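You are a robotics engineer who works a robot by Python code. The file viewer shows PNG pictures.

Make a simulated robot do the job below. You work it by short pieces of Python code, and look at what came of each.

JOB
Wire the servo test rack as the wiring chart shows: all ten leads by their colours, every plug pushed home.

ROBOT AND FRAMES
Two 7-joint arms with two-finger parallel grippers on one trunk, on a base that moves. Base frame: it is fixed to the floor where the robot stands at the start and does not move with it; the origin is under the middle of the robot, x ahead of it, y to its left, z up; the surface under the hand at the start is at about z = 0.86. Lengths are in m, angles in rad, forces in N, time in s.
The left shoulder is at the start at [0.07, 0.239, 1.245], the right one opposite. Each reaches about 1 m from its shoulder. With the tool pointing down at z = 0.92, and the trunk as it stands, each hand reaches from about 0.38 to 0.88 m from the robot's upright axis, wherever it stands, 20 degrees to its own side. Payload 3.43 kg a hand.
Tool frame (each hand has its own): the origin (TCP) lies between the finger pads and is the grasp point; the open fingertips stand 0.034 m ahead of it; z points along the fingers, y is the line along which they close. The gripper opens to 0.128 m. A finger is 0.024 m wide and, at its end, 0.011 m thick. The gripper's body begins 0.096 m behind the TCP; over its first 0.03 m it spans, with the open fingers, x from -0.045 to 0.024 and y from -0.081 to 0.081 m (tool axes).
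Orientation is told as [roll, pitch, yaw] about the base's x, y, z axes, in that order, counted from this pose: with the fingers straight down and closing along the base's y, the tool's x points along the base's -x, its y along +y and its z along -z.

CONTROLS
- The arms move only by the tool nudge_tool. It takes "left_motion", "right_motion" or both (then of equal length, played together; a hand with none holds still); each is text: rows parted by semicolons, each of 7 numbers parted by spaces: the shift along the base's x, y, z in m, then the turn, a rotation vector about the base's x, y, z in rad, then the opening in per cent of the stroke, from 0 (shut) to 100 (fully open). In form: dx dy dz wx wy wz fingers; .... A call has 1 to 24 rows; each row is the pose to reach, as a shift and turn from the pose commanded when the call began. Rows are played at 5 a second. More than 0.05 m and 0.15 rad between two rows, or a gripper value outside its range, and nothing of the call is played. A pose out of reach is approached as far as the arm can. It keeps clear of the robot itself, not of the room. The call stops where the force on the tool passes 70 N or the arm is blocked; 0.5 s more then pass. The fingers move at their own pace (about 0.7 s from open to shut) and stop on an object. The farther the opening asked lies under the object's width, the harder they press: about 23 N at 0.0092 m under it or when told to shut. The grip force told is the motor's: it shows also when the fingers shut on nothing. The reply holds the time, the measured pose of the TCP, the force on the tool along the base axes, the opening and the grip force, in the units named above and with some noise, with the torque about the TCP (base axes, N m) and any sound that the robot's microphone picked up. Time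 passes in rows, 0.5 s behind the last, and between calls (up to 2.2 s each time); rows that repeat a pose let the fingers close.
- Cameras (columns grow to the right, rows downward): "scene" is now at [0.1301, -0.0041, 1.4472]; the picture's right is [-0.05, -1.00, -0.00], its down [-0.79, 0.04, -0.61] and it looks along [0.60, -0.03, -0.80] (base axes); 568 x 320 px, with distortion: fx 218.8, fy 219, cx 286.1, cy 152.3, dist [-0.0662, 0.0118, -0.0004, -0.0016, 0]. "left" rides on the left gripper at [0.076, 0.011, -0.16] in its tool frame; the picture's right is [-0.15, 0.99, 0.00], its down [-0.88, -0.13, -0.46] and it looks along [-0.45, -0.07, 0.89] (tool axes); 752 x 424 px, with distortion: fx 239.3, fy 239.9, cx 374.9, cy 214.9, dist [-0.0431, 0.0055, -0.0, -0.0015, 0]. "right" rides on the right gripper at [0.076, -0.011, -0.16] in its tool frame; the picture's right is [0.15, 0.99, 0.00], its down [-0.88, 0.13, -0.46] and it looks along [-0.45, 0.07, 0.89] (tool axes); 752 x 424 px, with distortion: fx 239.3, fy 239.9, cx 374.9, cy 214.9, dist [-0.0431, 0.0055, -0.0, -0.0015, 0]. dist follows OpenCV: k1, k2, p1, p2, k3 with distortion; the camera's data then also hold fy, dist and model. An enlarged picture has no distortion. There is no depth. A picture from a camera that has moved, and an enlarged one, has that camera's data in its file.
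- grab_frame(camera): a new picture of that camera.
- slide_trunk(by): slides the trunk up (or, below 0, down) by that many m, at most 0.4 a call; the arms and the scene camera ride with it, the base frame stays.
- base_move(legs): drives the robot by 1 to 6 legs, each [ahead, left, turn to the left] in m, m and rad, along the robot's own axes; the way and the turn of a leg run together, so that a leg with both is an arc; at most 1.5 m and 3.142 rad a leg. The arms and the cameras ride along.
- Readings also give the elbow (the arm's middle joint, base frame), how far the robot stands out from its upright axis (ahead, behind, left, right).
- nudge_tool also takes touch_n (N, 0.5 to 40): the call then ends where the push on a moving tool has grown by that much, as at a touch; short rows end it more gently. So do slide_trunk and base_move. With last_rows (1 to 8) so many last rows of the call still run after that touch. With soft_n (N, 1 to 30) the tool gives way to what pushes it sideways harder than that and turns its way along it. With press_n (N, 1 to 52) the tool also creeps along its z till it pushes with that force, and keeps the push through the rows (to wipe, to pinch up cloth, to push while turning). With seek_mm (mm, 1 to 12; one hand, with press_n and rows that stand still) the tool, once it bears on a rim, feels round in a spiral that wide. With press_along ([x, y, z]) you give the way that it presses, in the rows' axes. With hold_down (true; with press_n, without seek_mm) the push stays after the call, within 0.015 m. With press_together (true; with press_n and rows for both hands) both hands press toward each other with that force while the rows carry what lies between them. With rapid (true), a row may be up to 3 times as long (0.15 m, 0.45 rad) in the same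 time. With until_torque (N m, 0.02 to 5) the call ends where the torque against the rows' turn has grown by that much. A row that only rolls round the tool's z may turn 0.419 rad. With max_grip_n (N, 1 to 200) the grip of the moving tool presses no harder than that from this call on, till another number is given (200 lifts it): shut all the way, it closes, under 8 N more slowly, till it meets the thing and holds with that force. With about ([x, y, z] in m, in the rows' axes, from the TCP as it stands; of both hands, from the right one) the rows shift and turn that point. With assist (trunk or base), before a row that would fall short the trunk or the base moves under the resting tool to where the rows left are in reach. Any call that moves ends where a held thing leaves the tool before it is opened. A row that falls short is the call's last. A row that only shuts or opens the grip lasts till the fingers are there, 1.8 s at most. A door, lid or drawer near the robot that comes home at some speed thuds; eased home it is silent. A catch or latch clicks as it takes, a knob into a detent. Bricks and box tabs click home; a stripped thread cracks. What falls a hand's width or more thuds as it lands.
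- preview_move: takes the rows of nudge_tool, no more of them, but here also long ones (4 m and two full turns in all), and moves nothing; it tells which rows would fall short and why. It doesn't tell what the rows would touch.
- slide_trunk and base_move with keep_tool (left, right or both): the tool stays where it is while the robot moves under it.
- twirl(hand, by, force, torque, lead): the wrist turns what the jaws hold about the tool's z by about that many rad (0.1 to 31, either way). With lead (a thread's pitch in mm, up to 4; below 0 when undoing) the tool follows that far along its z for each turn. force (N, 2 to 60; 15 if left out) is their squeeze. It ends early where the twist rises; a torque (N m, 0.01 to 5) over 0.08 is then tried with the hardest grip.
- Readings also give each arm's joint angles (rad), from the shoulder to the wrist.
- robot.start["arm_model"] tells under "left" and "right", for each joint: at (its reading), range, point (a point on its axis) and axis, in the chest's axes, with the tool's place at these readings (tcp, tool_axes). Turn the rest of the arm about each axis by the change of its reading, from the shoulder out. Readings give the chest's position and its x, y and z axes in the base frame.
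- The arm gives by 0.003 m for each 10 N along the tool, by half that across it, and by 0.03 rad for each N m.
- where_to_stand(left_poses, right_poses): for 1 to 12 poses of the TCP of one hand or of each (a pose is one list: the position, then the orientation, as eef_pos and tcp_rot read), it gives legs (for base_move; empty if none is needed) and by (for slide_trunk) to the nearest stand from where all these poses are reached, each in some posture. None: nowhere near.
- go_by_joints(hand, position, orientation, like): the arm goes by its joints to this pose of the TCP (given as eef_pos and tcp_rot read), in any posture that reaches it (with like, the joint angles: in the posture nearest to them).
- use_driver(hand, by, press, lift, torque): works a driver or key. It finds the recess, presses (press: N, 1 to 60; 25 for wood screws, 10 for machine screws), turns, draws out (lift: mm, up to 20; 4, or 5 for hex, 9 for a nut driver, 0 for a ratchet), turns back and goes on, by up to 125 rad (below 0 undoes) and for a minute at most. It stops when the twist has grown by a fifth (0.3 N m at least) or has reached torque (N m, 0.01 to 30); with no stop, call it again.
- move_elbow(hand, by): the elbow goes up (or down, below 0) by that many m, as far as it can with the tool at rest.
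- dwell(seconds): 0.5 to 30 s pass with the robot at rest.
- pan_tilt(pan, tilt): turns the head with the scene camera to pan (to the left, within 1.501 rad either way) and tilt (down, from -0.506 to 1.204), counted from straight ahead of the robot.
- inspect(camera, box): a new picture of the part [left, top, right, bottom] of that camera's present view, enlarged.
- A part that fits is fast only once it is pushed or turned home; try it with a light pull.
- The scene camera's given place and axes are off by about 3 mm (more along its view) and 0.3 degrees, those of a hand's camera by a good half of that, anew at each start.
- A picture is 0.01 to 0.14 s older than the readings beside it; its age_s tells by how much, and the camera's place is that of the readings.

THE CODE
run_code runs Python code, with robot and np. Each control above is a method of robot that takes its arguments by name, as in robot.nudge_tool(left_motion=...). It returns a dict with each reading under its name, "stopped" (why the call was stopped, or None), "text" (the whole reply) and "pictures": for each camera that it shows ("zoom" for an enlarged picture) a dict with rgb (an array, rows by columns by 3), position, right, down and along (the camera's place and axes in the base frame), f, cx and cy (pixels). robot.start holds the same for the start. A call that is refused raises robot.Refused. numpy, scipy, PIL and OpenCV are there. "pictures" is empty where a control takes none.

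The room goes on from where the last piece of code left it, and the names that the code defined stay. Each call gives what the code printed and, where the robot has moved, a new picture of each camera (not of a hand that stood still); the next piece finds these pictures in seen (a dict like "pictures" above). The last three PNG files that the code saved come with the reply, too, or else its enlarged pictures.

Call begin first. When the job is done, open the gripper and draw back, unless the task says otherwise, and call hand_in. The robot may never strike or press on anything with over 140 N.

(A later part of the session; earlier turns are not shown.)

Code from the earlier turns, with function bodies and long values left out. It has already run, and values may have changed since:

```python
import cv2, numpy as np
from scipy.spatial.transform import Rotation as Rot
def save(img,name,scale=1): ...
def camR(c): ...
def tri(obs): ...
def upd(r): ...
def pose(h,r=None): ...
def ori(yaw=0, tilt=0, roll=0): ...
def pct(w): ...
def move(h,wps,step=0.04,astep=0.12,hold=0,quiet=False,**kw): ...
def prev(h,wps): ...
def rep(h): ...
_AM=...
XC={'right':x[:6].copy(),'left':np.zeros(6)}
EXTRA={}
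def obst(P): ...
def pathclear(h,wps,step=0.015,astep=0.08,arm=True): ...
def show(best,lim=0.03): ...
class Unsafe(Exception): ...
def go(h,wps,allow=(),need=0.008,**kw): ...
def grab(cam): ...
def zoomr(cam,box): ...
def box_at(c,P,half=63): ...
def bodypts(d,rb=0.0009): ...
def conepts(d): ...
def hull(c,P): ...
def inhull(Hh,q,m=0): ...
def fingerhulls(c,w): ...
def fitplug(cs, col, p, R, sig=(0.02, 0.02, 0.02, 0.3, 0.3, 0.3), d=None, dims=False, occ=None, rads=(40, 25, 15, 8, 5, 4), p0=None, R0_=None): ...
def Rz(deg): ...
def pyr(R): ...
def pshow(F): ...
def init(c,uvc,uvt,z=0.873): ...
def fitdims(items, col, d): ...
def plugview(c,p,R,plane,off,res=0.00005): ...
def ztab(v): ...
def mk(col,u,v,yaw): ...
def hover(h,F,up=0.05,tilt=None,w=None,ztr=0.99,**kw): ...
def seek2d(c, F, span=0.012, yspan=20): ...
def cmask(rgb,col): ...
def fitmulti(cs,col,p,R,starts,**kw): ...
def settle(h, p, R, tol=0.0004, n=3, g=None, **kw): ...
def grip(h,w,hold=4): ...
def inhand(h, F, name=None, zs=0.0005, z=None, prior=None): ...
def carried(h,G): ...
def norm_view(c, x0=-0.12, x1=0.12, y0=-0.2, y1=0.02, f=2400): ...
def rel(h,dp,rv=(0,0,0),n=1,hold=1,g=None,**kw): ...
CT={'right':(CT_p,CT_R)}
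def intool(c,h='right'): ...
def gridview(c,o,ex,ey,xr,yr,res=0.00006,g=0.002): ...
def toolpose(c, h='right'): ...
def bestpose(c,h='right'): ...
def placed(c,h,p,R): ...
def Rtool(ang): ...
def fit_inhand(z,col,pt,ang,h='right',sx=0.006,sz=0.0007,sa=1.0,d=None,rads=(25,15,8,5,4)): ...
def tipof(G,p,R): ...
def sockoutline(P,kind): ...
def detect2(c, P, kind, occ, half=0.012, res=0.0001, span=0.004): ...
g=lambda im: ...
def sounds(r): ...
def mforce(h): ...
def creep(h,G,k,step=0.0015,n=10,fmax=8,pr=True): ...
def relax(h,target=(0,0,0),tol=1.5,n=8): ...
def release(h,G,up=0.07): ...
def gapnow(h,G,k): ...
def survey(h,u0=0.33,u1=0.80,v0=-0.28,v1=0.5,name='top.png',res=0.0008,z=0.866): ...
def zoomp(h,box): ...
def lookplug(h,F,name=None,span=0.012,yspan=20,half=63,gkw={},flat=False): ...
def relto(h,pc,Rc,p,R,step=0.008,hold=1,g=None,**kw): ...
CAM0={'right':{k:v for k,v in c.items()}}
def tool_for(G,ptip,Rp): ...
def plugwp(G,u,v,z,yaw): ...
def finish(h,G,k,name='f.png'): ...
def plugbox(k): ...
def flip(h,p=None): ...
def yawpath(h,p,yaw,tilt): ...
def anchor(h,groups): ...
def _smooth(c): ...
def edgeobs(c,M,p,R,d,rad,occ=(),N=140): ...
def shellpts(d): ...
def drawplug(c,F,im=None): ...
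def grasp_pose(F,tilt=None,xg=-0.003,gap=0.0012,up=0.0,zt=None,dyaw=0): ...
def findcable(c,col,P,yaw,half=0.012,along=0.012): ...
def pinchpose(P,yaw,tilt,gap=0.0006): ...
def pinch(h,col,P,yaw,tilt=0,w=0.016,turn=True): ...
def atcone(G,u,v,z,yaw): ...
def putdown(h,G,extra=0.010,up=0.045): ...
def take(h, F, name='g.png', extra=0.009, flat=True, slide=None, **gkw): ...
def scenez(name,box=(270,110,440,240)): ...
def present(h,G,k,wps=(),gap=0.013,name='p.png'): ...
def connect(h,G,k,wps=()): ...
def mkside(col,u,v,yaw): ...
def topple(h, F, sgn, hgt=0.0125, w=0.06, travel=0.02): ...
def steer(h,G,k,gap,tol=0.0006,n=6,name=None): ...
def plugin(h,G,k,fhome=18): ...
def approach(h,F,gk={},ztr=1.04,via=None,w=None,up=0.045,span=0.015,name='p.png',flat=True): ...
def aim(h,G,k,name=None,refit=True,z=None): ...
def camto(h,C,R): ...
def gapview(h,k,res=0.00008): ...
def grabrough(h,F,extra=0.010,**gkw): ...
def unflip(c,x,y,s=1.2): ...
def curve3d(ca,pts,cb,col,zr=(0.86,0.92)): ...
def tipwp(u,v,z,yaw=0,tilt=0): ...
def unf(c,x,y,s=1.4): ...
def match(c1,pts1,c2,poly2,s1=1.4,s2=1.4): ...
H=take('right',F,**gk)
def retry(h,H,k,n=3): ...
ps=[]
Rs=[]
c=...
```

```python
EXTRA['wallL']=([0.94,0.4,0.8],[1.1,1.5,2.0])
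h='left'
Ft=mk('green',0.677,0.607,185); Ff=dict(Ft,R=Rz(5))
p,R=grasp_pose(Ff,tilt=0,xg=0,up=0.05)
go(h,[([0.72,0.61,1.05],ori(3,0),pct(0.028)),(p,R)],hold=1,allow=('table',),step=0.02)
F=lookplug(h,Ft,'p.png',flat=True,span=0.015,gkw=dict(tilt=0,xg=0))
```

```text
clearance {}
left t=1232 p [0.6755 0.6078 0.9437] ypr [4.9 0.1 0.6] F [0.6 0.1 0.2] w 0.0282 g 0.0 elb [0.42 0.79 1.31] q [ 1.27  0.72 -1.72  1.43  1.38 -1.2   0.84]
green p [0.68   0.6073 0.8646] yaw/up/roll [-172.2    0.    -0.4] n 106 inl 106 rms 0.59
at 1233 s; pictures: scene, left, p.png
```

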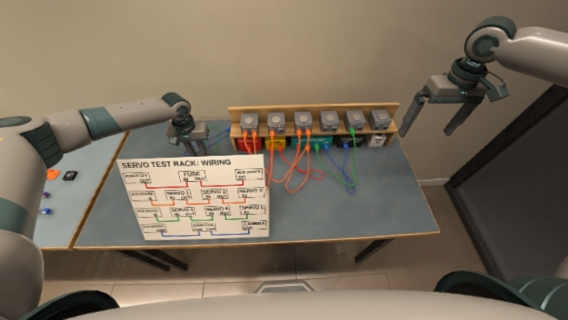

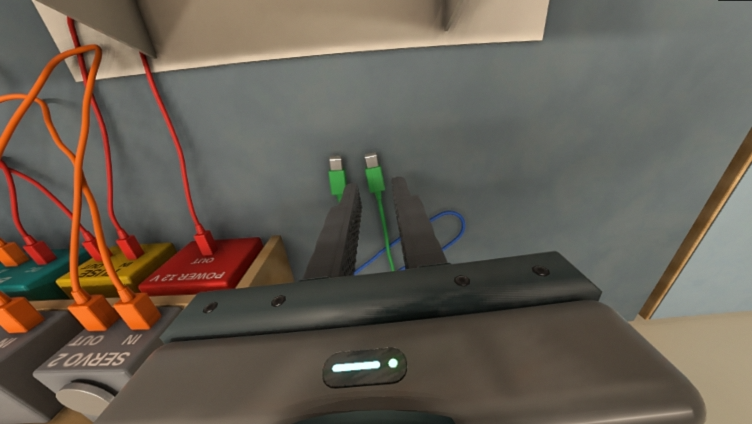

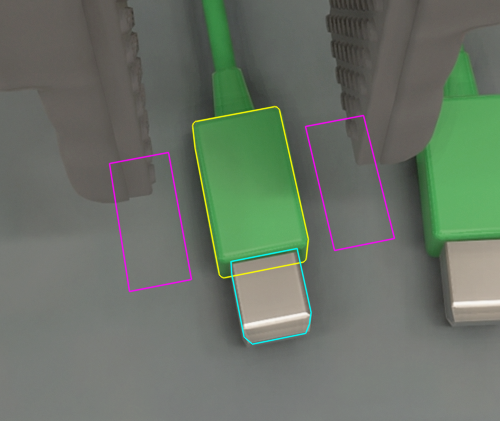

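```python
Ff=dict(F,R=F['R']@Rz(180))
HL=grabrough(h,Ff,extra=0.010,tilt=0,xg=0,gap=0.003)
wps=[plugwp(HL,0.69,0.612,0.905,8),plugwp(HL,0.712,0.68,0.925,-18),plugwp(HL,0.76,0.755,0.92,-45),plugwp(HL,0.835,0.80,0.90,-72),plugwp(HL,0.84,0.812,0.875,-72)]
go(h,wps,step=0.012,astep=0.08,hold=1,allow=('table',),touch_n=3)
c=grab(h); save(c['rgb'][::-1,::-1],'a.png',1.3)
```

```text
left t=1236 p [0.6783 0.6103 0.8954] ypr [ 7.8 -0.  -0.1] F [ 0.4  0.5 -0.4] w 0.0151 g 23.0 elb [0.42 0.78 1.28] q [ 1.2   0.68 -1.73  1.32  1.37 -1.12  0.83]
left hand would fall short: row 4, 5 (row 4: the arm is stretched; short by 0.059 m and 0.297 rad; no clear posture reaches the last pose from here; it does with the base 0.1 m ahead and 0.0 to the left and the trunk moved by -0.15; with assist the robot looks for a place from which the rows are in reach)
Traceback (most recent call last):
  File "code162", line 4, in <module>
    go(h,wps,step=0.012,astep=0.08,hold=1,allow=('table',),touch_n=3)
    ~~^^^^^^^^^^^^^^^^^^^^^^^^^^^^^^^^^^^^^^^^^^^^^^^^^^^^^^^^^^^^^^^
Unsafe: reach
at 1237 s; pictures: scene, left
```

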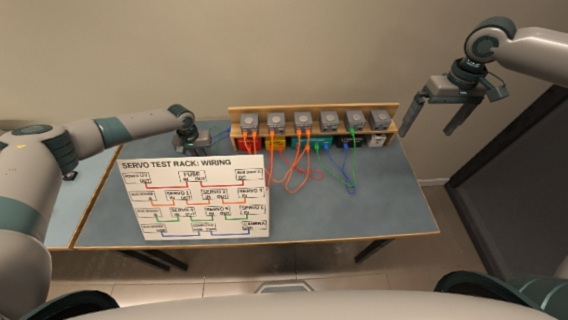

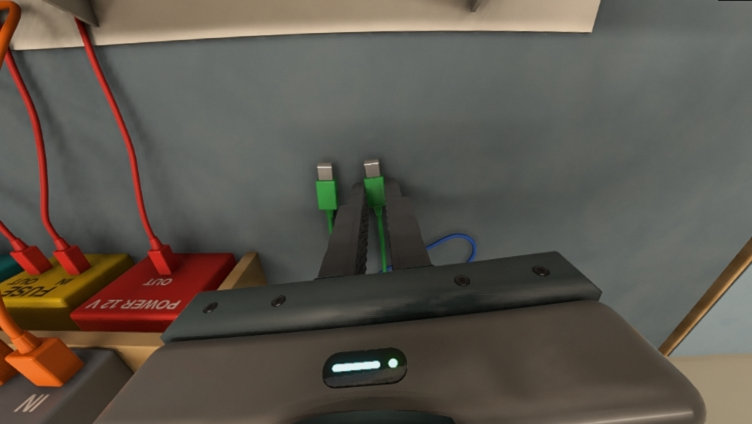

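```python
def trypath(h,wps):
    b,mm,ee=pathclear(h,wps); show(b,0.04); print('margin %.2f err %.4f'%(mm,ee))
def leanwp(u,v,z,yaw,lean,laz=15):
    R=Rot.from_rotvec(np.radians(lean)*np.array([np.sin(np.radians(laz)),-np.cos(np.radians(laz)),0])).as_matrix()@ori(yaw,0)
    return np.array([u,v,z])-R[:,2]*0.0345,R
wps=[leanwp(0.69,0.612,0.90,8,3),leanwp(0.712,0.68,0.92,-18,8),leanwp(0.76,0.755,0.915,-45,15),leanwp(0.825,0.795,0.90,-65,22),leanwp(0.83,0.805,0.874,-65,22)]
trypath(h,wps); _=prev(h,wps)
```

```text
clearance {'finger/table': 6, 'forearm/chart': 36}
margin 0.67 err 0.0001
every row is in reach
at 1237 s; pictures: scene
```

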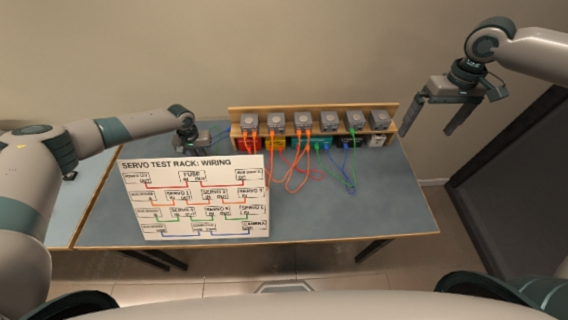

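```python
go(h,wps[:3],step=0.012,astep=0.08,hold=1,allow=('table',),touch_n=3)
trypath(h,wps[3:])
go(h,wps[3:],step=0.012,astep=0.08,hold=1,allow=('table',),touch_n=3,need=0.02)
c=grab(h); save(c['rgb'][::-1,::-1],'a.png',1.3)
```

```text
clearance {'finger/table': 14}
left t=1245 p [0.7535 0.7506 0.9468] ypr [-45.7   7.6  12.8] F [-0.3 -0.   1.3] w 0.0151 g 22.5 elb [0.4  0.83 1.32] q [ 1.29  0.82 -1.76  1.2   1.33 -0.93 -0.29]
clearance {'finger/table': 6, 'forearm/chart': 35}
margin 0.68 err 0.0000
clearance {'finger/table': 6}
left t=1250 p [0.8167 0.8014 0.9062] ypr [-65.9   3.7  21.9] F [-1.  -0.8  0.4] w 0.0151 g 22.5 elb [0.42 0.77 1.28] q [ 1.19  0.67 -1.7   0.76  1.43 -0.74 -0.92]
at 1250 s; pictures: scene, left, a.png
```

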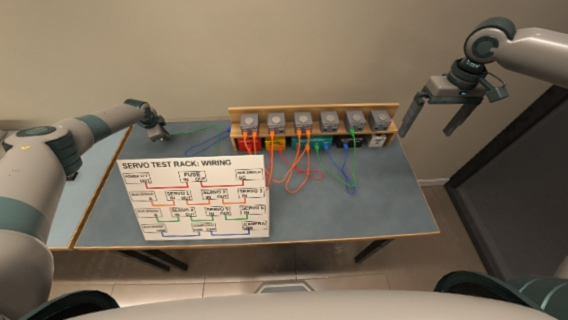

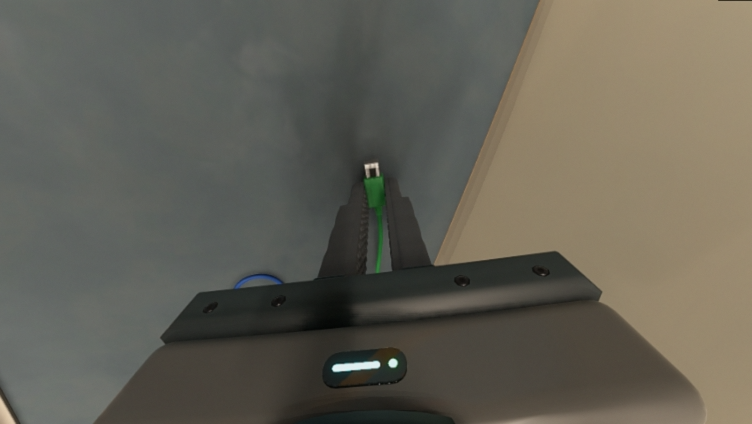

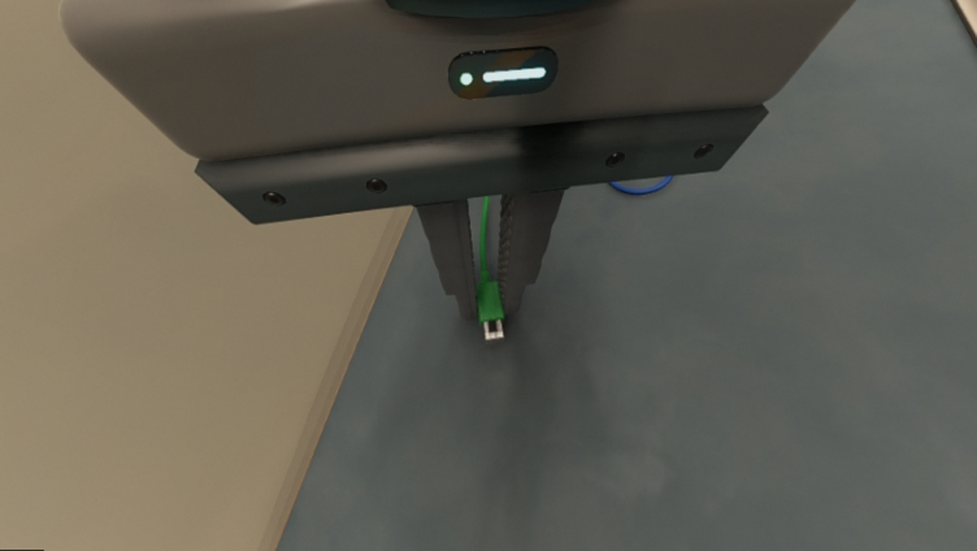

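```python
rel(h,[0,0,-0.007],n=4,hold=1,touch_n=2.5)
move(h,[(None,None,pct(0.03))],hold=5,quiet=True)
p,R=pose(h); rel(h,-R[:,2]*0.05,n=4,hold=0)
go(h,[tipwp(0.76,0.72,1.0,-25,8),tipwp(0.76,0.66,1.05,0,0)+(100,)],hold=1,step=0.025)
_=survey('left',0.58,0.97,0.45,0.88,name='top.png',res=0.0004)
```

```text
clearance {}
left t=1258 p [0.758  0.6578 1.0859] ypr [-0.2 -0.1  0.1] F [ 0.3 -0.2  0.1] w 0.1279 g 0.0 elb [0.45 0.78 1.39] q [ 1.51  0.69 -1.74  1.17  1.61 -1.36  0.48]
at 1258 s; pictures: scene, left, top.png
```

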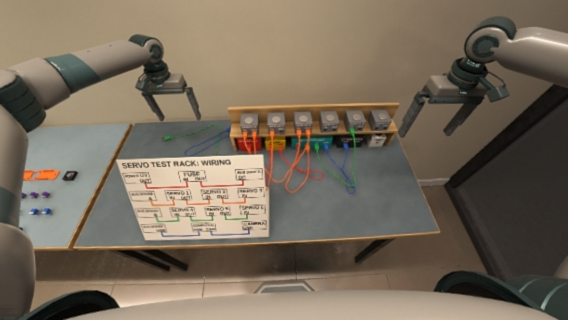

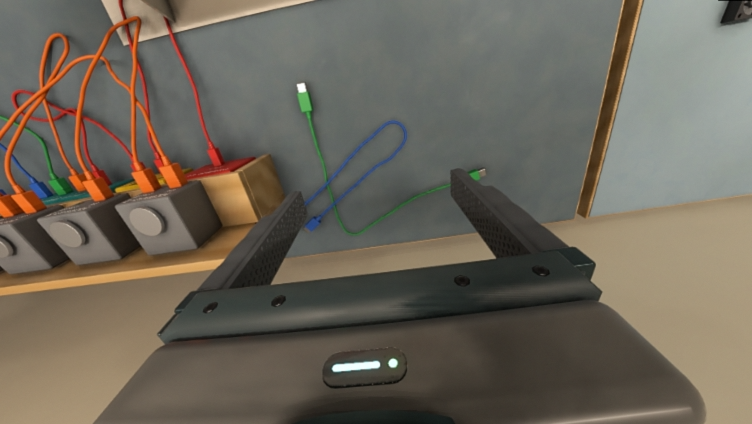

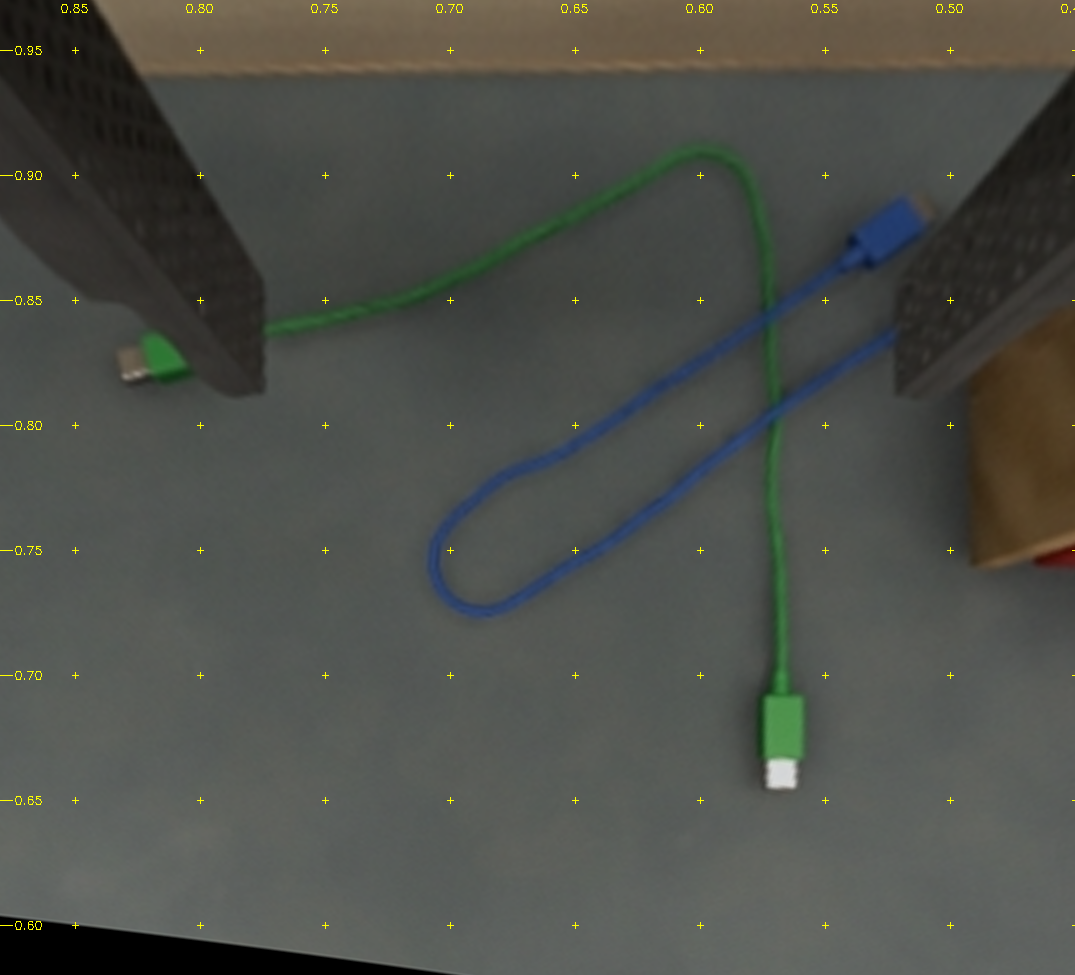

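```python
p,R=pinchpose([0.736,0.702],33,0)
go(h,[(p+[0,0,0.10],R,pct(0.018)),(p+[0,0,0.04],R)],hold=1,allow=('table',),step=0.025)
pinch(h,'blue',[0.736,0.702],33,w=0.016)
```

```text
clearance {}
left t=1260 p [0.7373 0.705  0.9311] ypr [33.3  0.2 -0.1] F [-0.2 -0.5 -0.4] w 0.0183 g 0.1 elb [0.43 0.78 1.31] q [ 1.27  0.68 -1.74  1.01  1.55 -1.15  0.93]
cable off 0.9 mm, turn 7.4, rows 121/121, width 4.3
STOPPED stopped in row 8 (left hand): the force on the tool changed by as much as was asked; the commanded pose now lies on the row's line, as far along as the tool got
F [-0.7  0.5  0.8] tip above table 1.6
left t=1265 p [0.7373 0.7007 0.8946] ypr [40.5  0.1  0. ] F [-0.2 -0.4  0.3] w 0.0032 g 22.9 elb [0.44 0.76 1.29] q [ 1.22  0.63 -1.74  0.91  1.56 -1.09  1.01]
at 1265 s; pictures: scene, left, 1453_zoom.png
```

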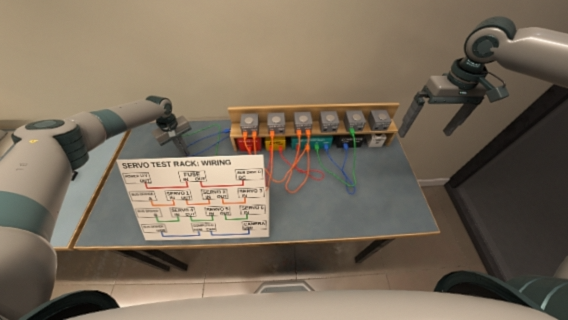

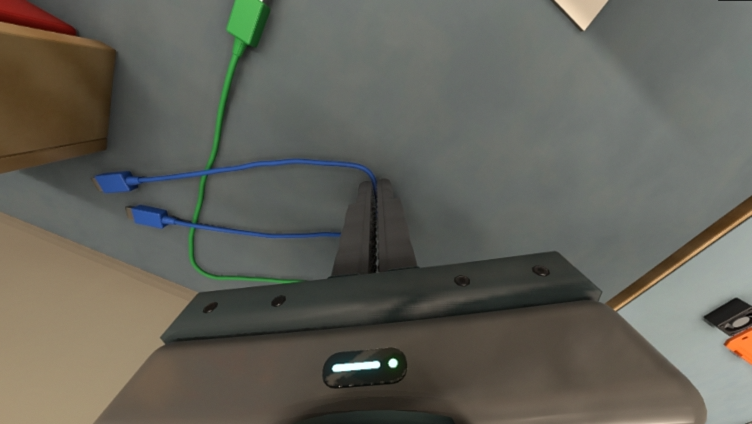

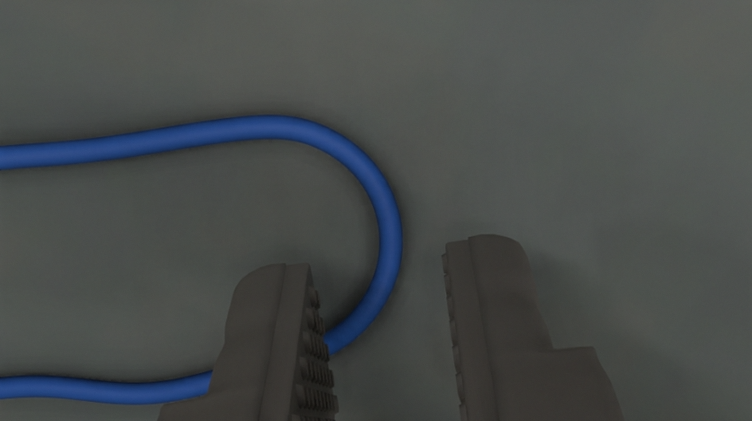

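```python
go(h,[tipwp(0.74,0.695,0.90,40,0),tipwp(0.755,0.67,0.97,40,0),tipwp(0.785,0.62,1.06,40,0),tipwp(0.80,0.59,1.12,40,0),tipwp(0.79,0.60,1.18,40,0)],step=0.012,hold=3,allow=('table',))
s=grab('scene'); scenez('s.png',(130,50,270,170))
```

```text
clearance {'finger/table': 13}
left t=1273 p [0.7888 0.6004 1.2144] ypr [39.9 -0.2 -0.3] F [ 0.2 -0.2 -1. ] w 0.0029 g 23.1 elb [0.47 0.73 1.45] q [ 1.68  0.56 -1.68  1.09  1.68 -1.56  1.2 ]
at 1274 s; pictures: scene, left, s.png
```

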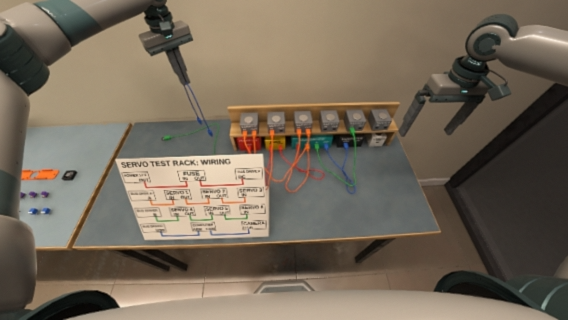

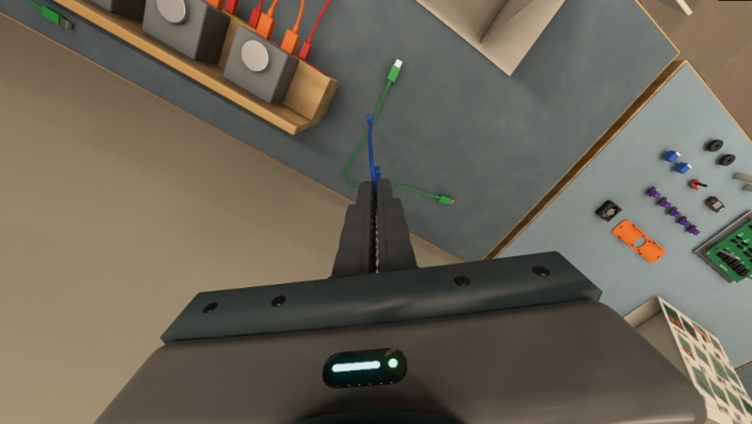

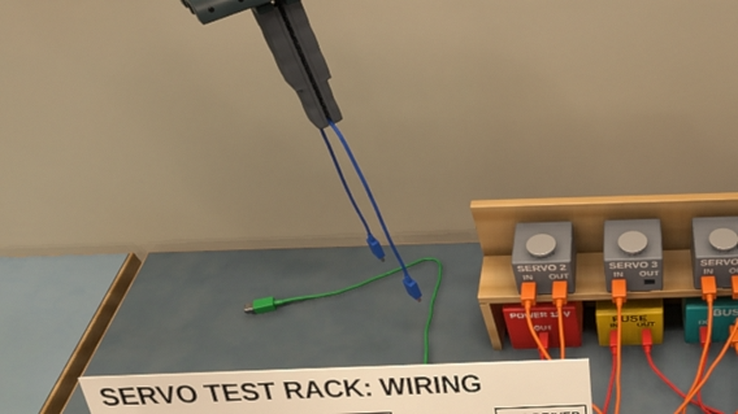

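```python
go('right',[([0.42,-0.33,1.22],ori(0,0))],hold=0)
wps=[tipwp(0.76,0.60,1.30,30,0),tipwp(0.65,0.53,1.31,10,0),tipwp(0.64,0.25,1.31,0,0),tipwp(0.47,0.02,1.29,0,0),tipwp(0.45,-0.06,1.16,0,0)]
lay=[tipwp(0.45,-0.05,1.115,0,0),tipwp(0.445,0.02,1.07,0,0),tipwp(0.44,0.11,0.98,0,0),tipwp(0.435,0.165,0.90,0,0),tipwp(0.435,0.18,0.868,0,0)]
trypath(h,wps+lay); _=prev(h,wps+lay)
```

```text
clearance {}
right t=1277 p [ 0.4187 -0.3298  1.22  ] ypr [ 0.3 -0.2  0. ] F [ 0.8 -0.7 -0.1] w 0.1282 g 0.1 elb [ 0.09 -0.37  1.4 ] q [ 1.86  1.7  -1.69  1.93  1.6  -1.74  0.24]
clearance {'finger/table': 8, 'forearm/chart': 32}
margin 0.02 err 0.1192
left hand would fall short: row 5, 6, 7 (row 5: joint 2 at its end (1 is at the shoulder); short by 0.103 m and 0.0 rad; another posture of the arm reaches the last pose; with assist the robot looks for a place from which the rows are in reach)
at 1277 s; pictures: scene, right
```

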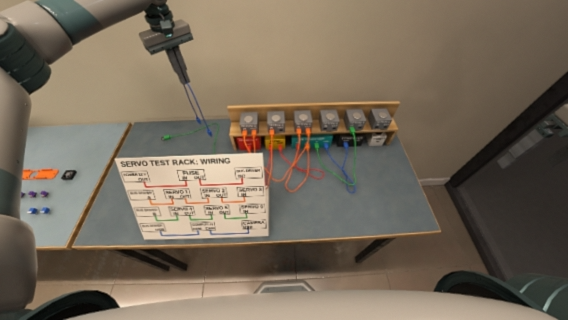

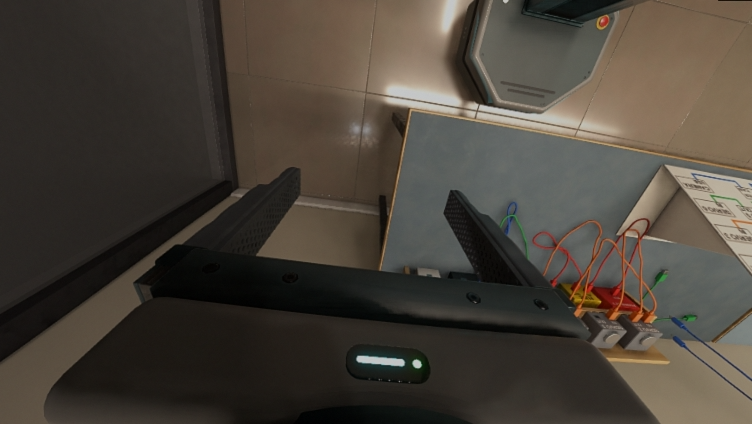

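```python
def lw(u,v,z,lean,yaw=0): return leanwp(u,v,z,yaw,lean,-90)
wps=[tipwp(0.76,0.60,1.30,30,0),tipwp(0.65,0.53,1.31,10,0),lw(0.64,0.25,1.31,10),lw(0.47,0.0,1.29,30),lw(0.45,-0.06,1.16,35)]
lay=[lw(0.45,-0.05,1.115,35),lw(0.445,0.02,1.07,25),lw(0.44,0.11,0.98,15),lw(0.435,0.165,0.90,5),lw(0.435,0.18,0.868,0)]
print(wps[-1][0]); trypath(h,wps+lay); _=prev(h,wps+lay)
```

```text
[ 0.45       -0.04021161  1.18826075]
clearance {'finger/table': 8}
margin 0.22 err 0.0002
every row is in reach
at 1277 s; pictures: scene
```

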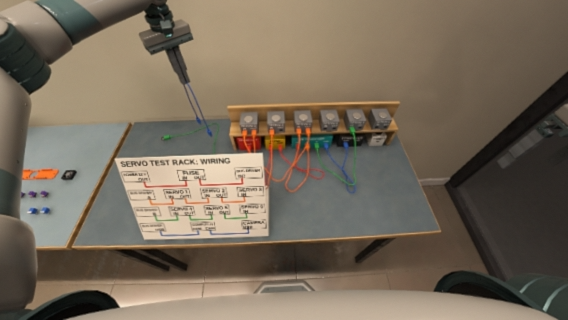

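```python
go(h,wps[:3],step=0.015,astep=0.06,hold=2)
scenez('a.png',(180,20,380,200))
go(h,wps[3:],step=0.015,astep=0.06,hold=5)
scenez('s.png',(280,80,460,240))
```

```text
clearance {}
left t=1286 p [0.6395 0.2589 1.3426] ypr [ -0.   -0.2 -10.3] F [-0.8  0.  -0.3] w 0.0029 g 22.2 elb [0.5  0.61 1.52] q [ 1.82  0.25 -1.5   1.5   1.86 -1.54  1.27]
clearance {}
left t=1295 p [ 0.4497 -0.0416  1.1884] ypr [  0.1  -0.2 -34.6] F [-0.5 -0.7 -0.9] w 0.0029 g 22.8 elb [0.51 0.43 1.41] q [ 1.57 -0.18 -1.64  1.7   1.35 -0.93  1.95]
at 1296 s; pictures: scene, left, a.png, s.png
```

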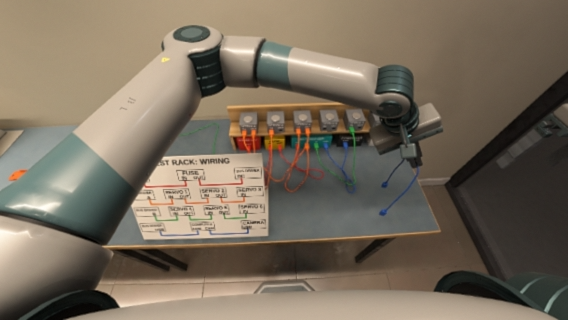

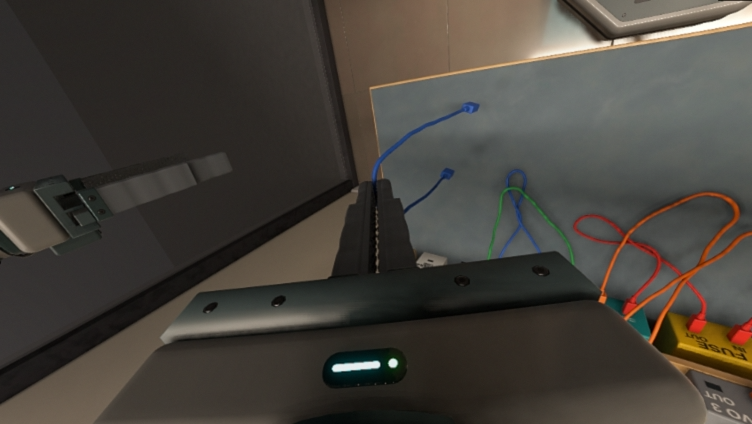

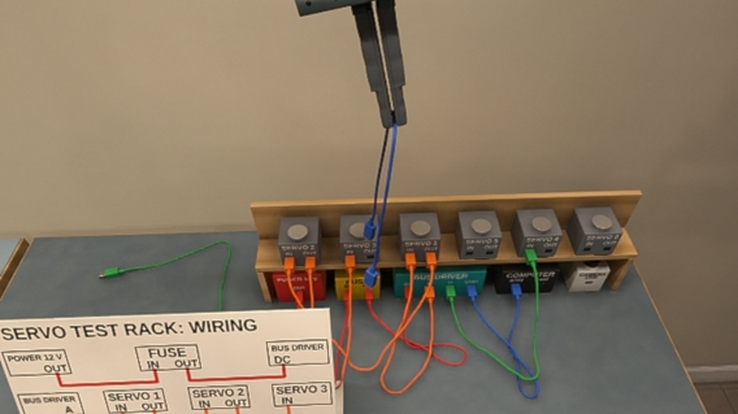

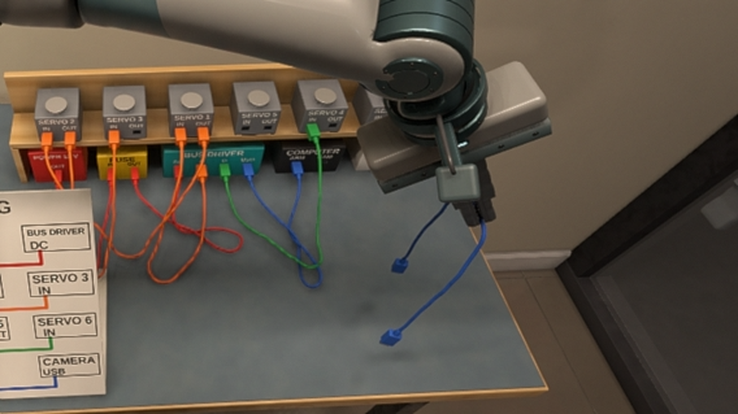

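```python
s=grab('scene'); c=grab(h)
print(tri([(s,(384,212)),(c,(471,107))]),tri([(s,(386,185.5)),(c,(447,174))]))
```

```text
(array([ 0.40844727, -0.03298756,  0.95915957]), [0.06981976342062877, 0.15259068732289413]) (array([ 0.50376913, -0.06879318,  0.95669174]), [0.3137491758902512, 0.636267208571908])
at 1297 s; pictures: none, as the robot has not moved
```

```python
lay=[lw(0.455,-0.08,1.105,35),lw(0.455,-0.06,1.08,35),lw(0.455,0.0,1.05,25),lw(0.45,0.075,0.99,15),lw(0.445,0.135,0.92,5),lw(0.44,0.17,0.872,0)]
go(h,lay[:4],step=0.012,astep=0.06,hold=1)
scenez('a.png',(290,130,440,240))
go(h,lay[4:],step=0.012,astep=0.06,hold=1,allow=('table',),need=0.02)
scenez('s.png',(290,130,440,240))
```

```text
clearance {}
left t=1302 p [0.4505 0.084  1.0237] ypr [  0.1   0.3 -15.5] F [-0.2  0.7 -0.3] w 0.0029 g 23.0 elb [0.52 0.46 1.36] q [ 1.47 -0.1  -1.91  1.77  1.29 -1.02  1.94]
clearance {'finger/table': 12}
left t=1305 p [0.4388 0.1706 0.9053] ypr [-0.1 -0.2  0.1] F [-0.  -0.5 -0.5] w 0.003 g 23.3 elb [0.51 0.46 1.31] q [ 1.36 -0.11 -2.12  1.68  1.27 -1.09  1.92]
at 1305 s; pictures: scene, left, a.png, s.png
```

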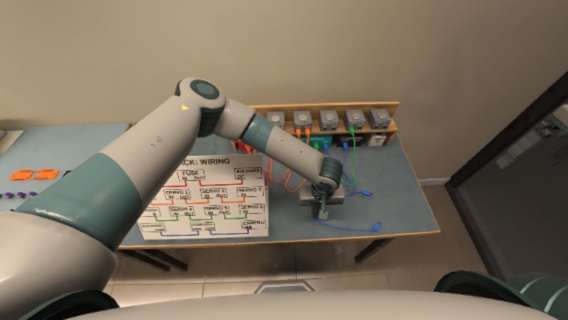

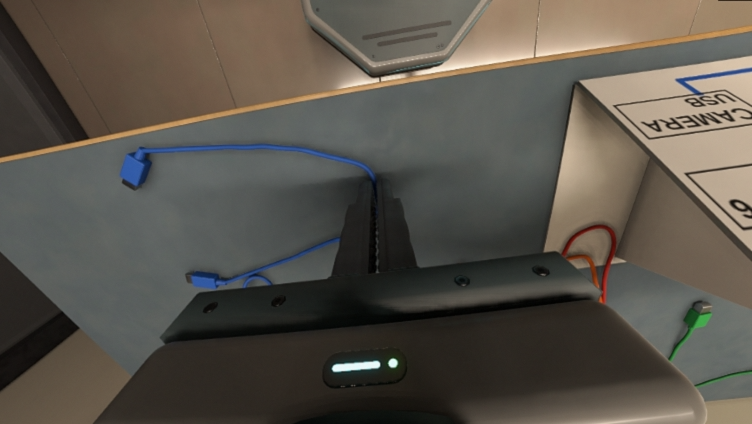

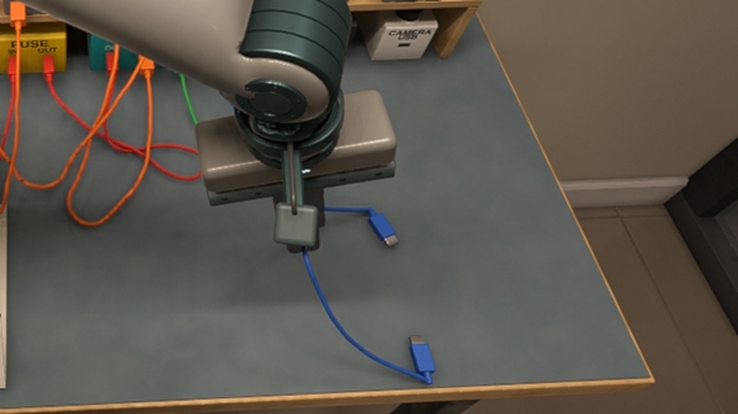

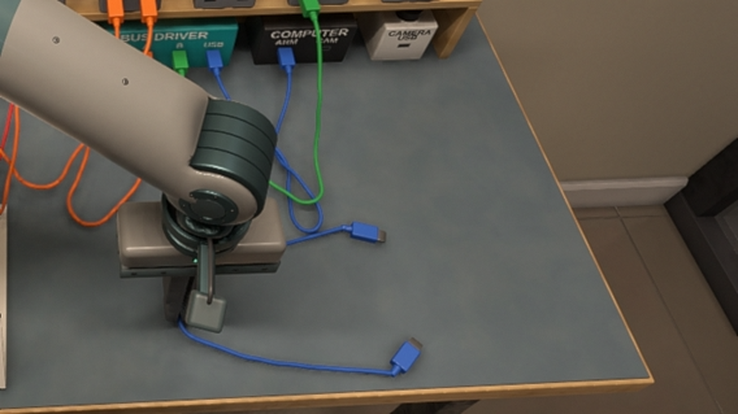

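```python
rel(h,[0,0.004,-0.008],n=4,hold=1,touch_n=2.5)
move(h,[(None,None,pct(0.016))],hold=4,quiet=True); rel(h,[0,0,0.05],n=4,hold=0)
go(h,[tipwp(0.43,0.18,1.05,0,0),tipwp(0.45,0.22,1.22,0,0),tipwp(0.55,0.50,1.30,0,0),tipwp(0.60,0.66,1.30,0,0)+(100,)],hold=0)
h='right'
go(h,[tipwp(0.50,-0.10,1.08,0,0),tipwp(0.52,0.0,1.02,0,0)],hold=1)
_=survey('right',0.35,0.70,-0.28,0.26,name='top.png',res=0.0005)
```

```text
clearance {}
left t=1314 p [0.5967 0.6627 1.3353] ypr [-0.2 -0.  -0.3] F [ 0.1  0.1 -0.8] w 0.1279 g 0.0 elb [0.34 0.87 1.51] q [ 1.95  1.   -1.67  1.78  1.82 -1.74  0.78]
clearance {}
right t=1317 p [ 0.5227 -0.0047  1.0542] ypr [-0.2  0.2 -0.1] F [-0.6  0.2  0.4] w 0.1282 g 0.0 elb [ 0.37 -0.29  1.4 ] q [ 1.55  0.99 -1.93  2.12  1.35 -1.25  1.18]
at 1317 s; pictures: scene, right, left, top.png
```

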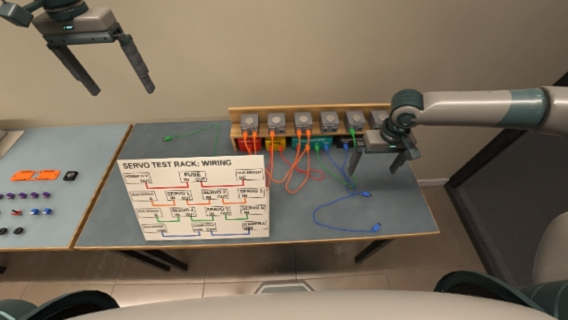

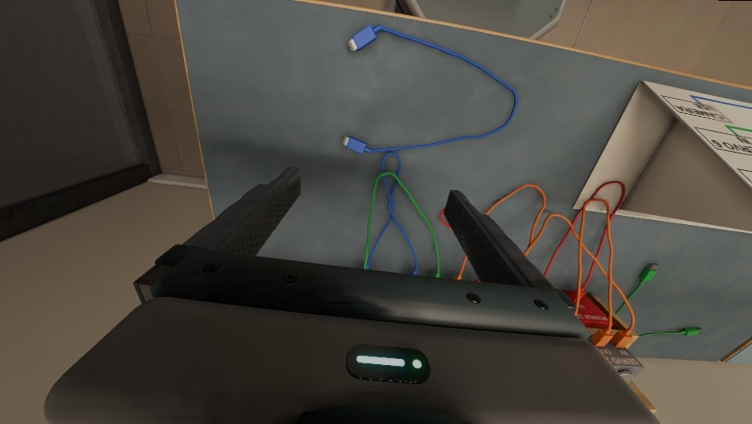

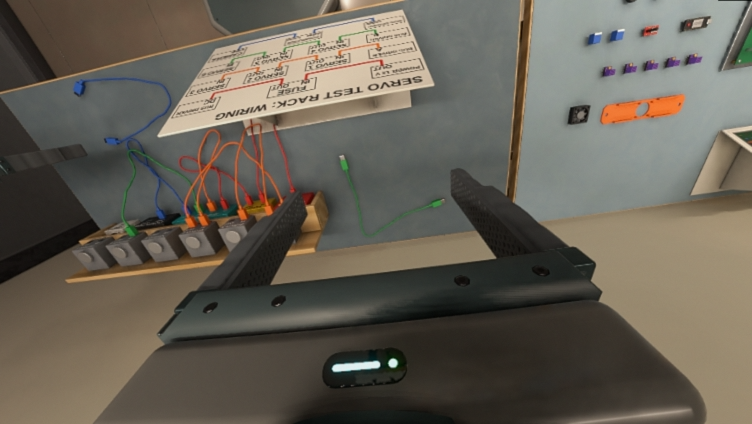

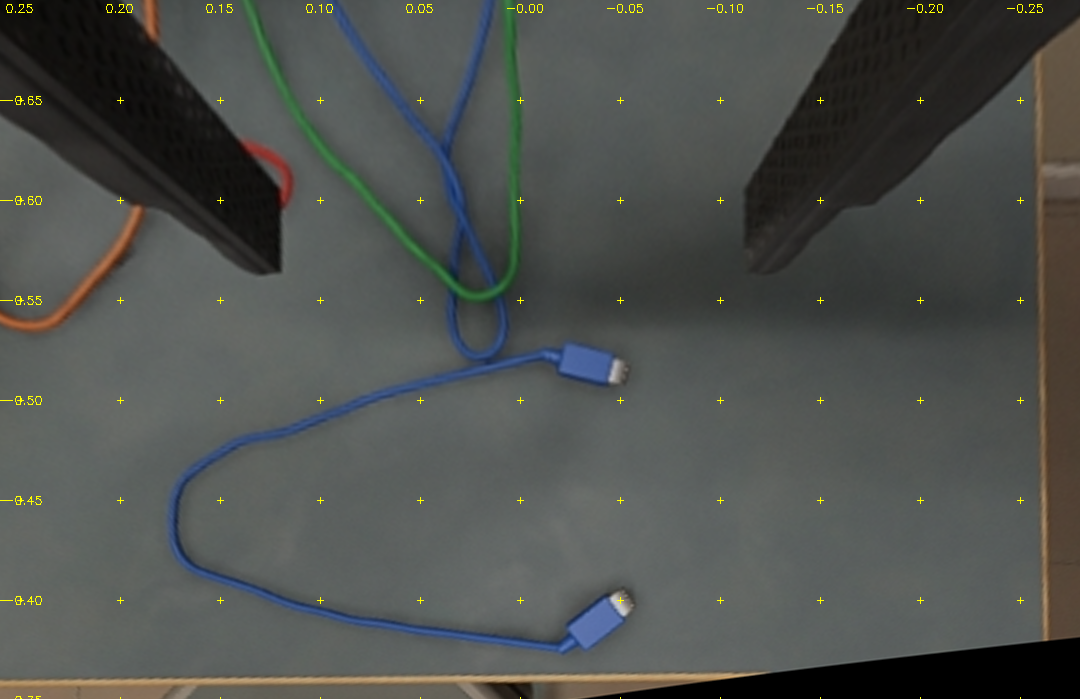

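```python
print(_AM['right'][5][6])
upd(robot.move_elbow(hand='right',by=-0.12)); rep(h)
gk=dict(tilt=18)
F=approach('right',mk('blue',0.518,-0.033,-97),gk=gk,via=[0.52,-0.02,1.0],span=0.012)
```

```text
[-3.00197  3.00197]
right t=1319 p [ 0.5228 -0.0052  1.0547] ypr [-0.2  0.2  0.1] F [0.  0.2 0.8] w 0.1282 g 0.0 elb [ 0.33 -0.28  1.29] q [ 1.01  0.99 -1.22  2.12  1.25 -1.61  1.08]
clearance {}
right t=1323 p [ 0.515  -0.0134  0.9442] ypr [-97.1  18.   -0.2] F [-0.8 -0.3 -0.5] w 0.0271 g 0.1 elb [ 0.33 -0.22  1.19] q [ 0.74  0.78 -1.16  1.96  0.85 -1.87  2.75]
blue p [ 0.5167 -0.0327  0.8661] yaw/up/roll [-104.4   -0.1   -0. ] n 126 inl 126 rms 0.32
at 1323 s; pictures: scene, right, p.png
```

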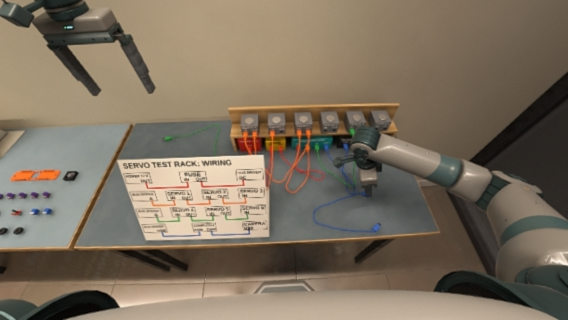

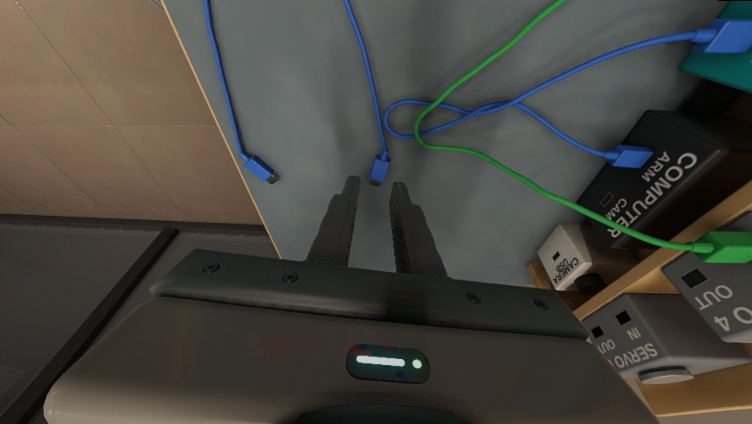

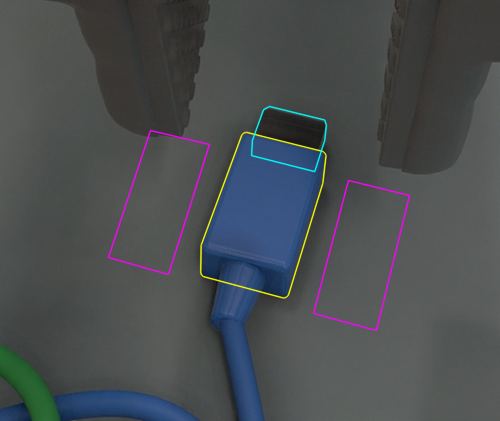

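```python
H=take('right',F,**gk); print(H['ok'])
if H['ok']:
    go(h,[plugwp(H,0.505,-0.045,0.90,-100),plugwp(H,0.51,-0.10,0.93,-80),plugwp(H,0.58,-0.11,0.94,-35),plugwp(H,0.65,-0.06,0.92,-5)],step=0.015,astep=0.1,hold=1,allow=('table','plug'))
    c=grab(h); save(c['rgb'][::-1,::-1],'a.png',1.3)
    scenez('s.png',(300,130,440,240))
```

```text
clearance {'finger/table': 3}
blue p [ 0.5169 -0.0331  0.8662] yaw/up/roll [-104.1   -0.1    0. ] n 126 inl 114 rms 0.66
F at table [-0.2  0.5 -0.3] width 0.0151 grip 22.5 tip off aim mm [-0.4 -0.8 -0.3]
in hand mm [-2.1  0.  35. ] ang 18.0 shift [ 0.  -0.1] nf/nr 55 28 rms 0.30
True
clearance {'finger/table': 14}
right t=1332 p [ 0.6386 -0.0593  0.9507] ypr [-5.3 18.2  0.1] F [-0.2  0.3 -0.1] w 0.0151 g 22.9 elb [ 0.32 -0.28  1.26] q [ 0.93  0.97 -1.34  1.81  0.87 -1.18  1.03]
at 1332 s; pictures: scene, right, g.png, a.png, s.png
```

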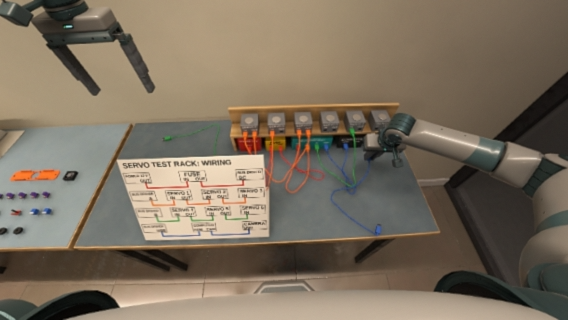

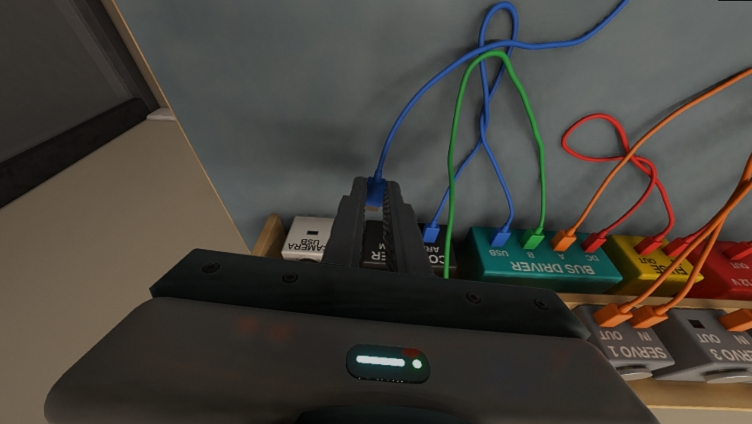

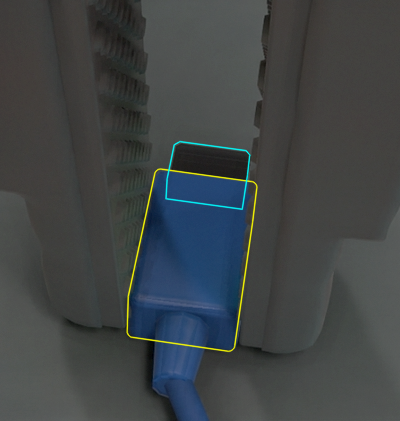

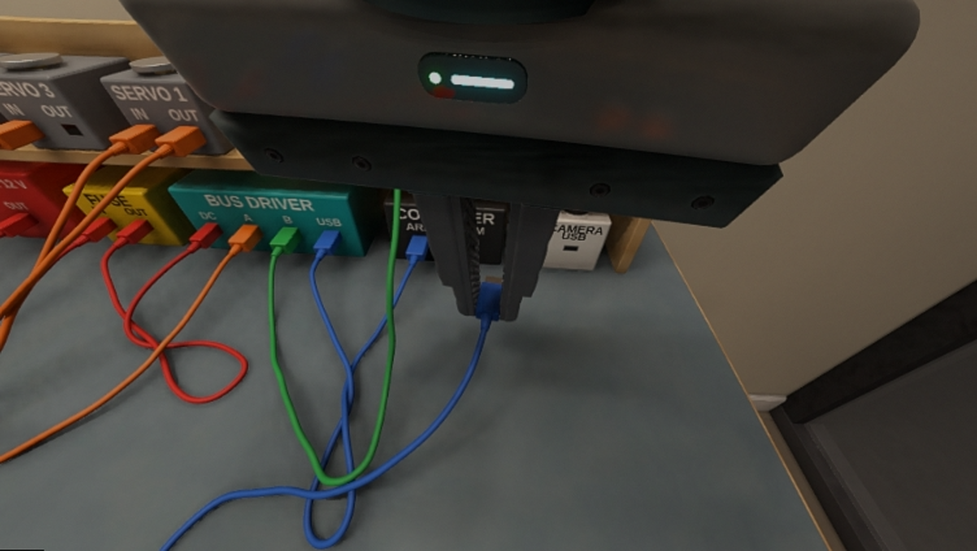

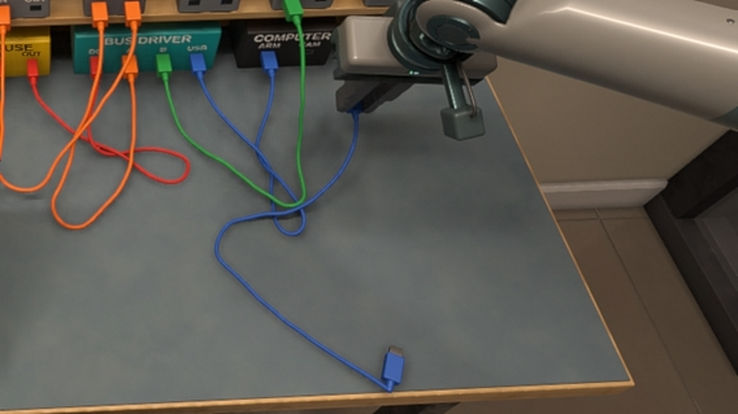

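```python
ok=connect('right',H,'CAM',[])
```

```text
clearance {'finger/plug4i': 20}
right t=1334 p [ 0.697  -0.0397  0.9213] ypr [-0.2 17.7  0.1] F [ 0.6  0.  -1.3] w 0.0151 g 23.1 elb [ 0.37 -0.24  1.24] q [ 0.96  0.83 -1.37  1.56  0.92 -1.1   0.84]
in hand mm [-2.   0.  34.9] ang 17.9 shift [-0.1  0. ] nf/nr 55 28 rms 0.42
CAM gap 14.7  dv 0.1  dz 0.7 mm score 0.74 sock-model [ 0.4 -0.4] plug ypr [-0.2 -0.2  0.1] F [ 0.6  0.  -1.3]
CAM gap 4.9  dv -0.5  dz -0.1 mm score 0.73 sock-model [1.2 0.4] plug ypr [-0.2 -0.3  0.1] F [-0.4 -1.1 -1. ]
gap:F  4.0:0,-0,0 | 0.2:-1,0,-1 | -1.7:-1,0,-1 | -2.7:-3,1,-1 | -4.0:-6,1,1 | -4.2:-7,1,-0
gap:F  -5.1:-8,1,-1 | -7.3:-9,0,-1 | -8.4:-9,0,-2 | -8.8:-11,2,0 | -9.9:-15,0,2 | -10.0:-19,1,2
gap:F  -9.9:4,-2,-2
gap:F  -9.9:-2,-0,-0 | -9.9:-7,-0,2 | -9.9:-14,-1,2
relaxed [ 0.  -0.1 -0.2]
right t=1358 p [ 0.6989 -0.0423  0.9913] ypr [-0.3 17.6  0.1] F [-0.2 -0.3  1. ] w 0.0231 g 0.1 elb [ 0.37 -0.25  1.28] q [ 1.04  0.88 -1.33  1.67  0.99 -1.22  0.85]
blue p [ 0.7334 -0.0404  0.8899] yaw/up/roll [ 0.  -0.4 -2.1] n 126 inl 126 rms 0.36
at 1358 s; pictures: scene, right, p.png, f.png
```

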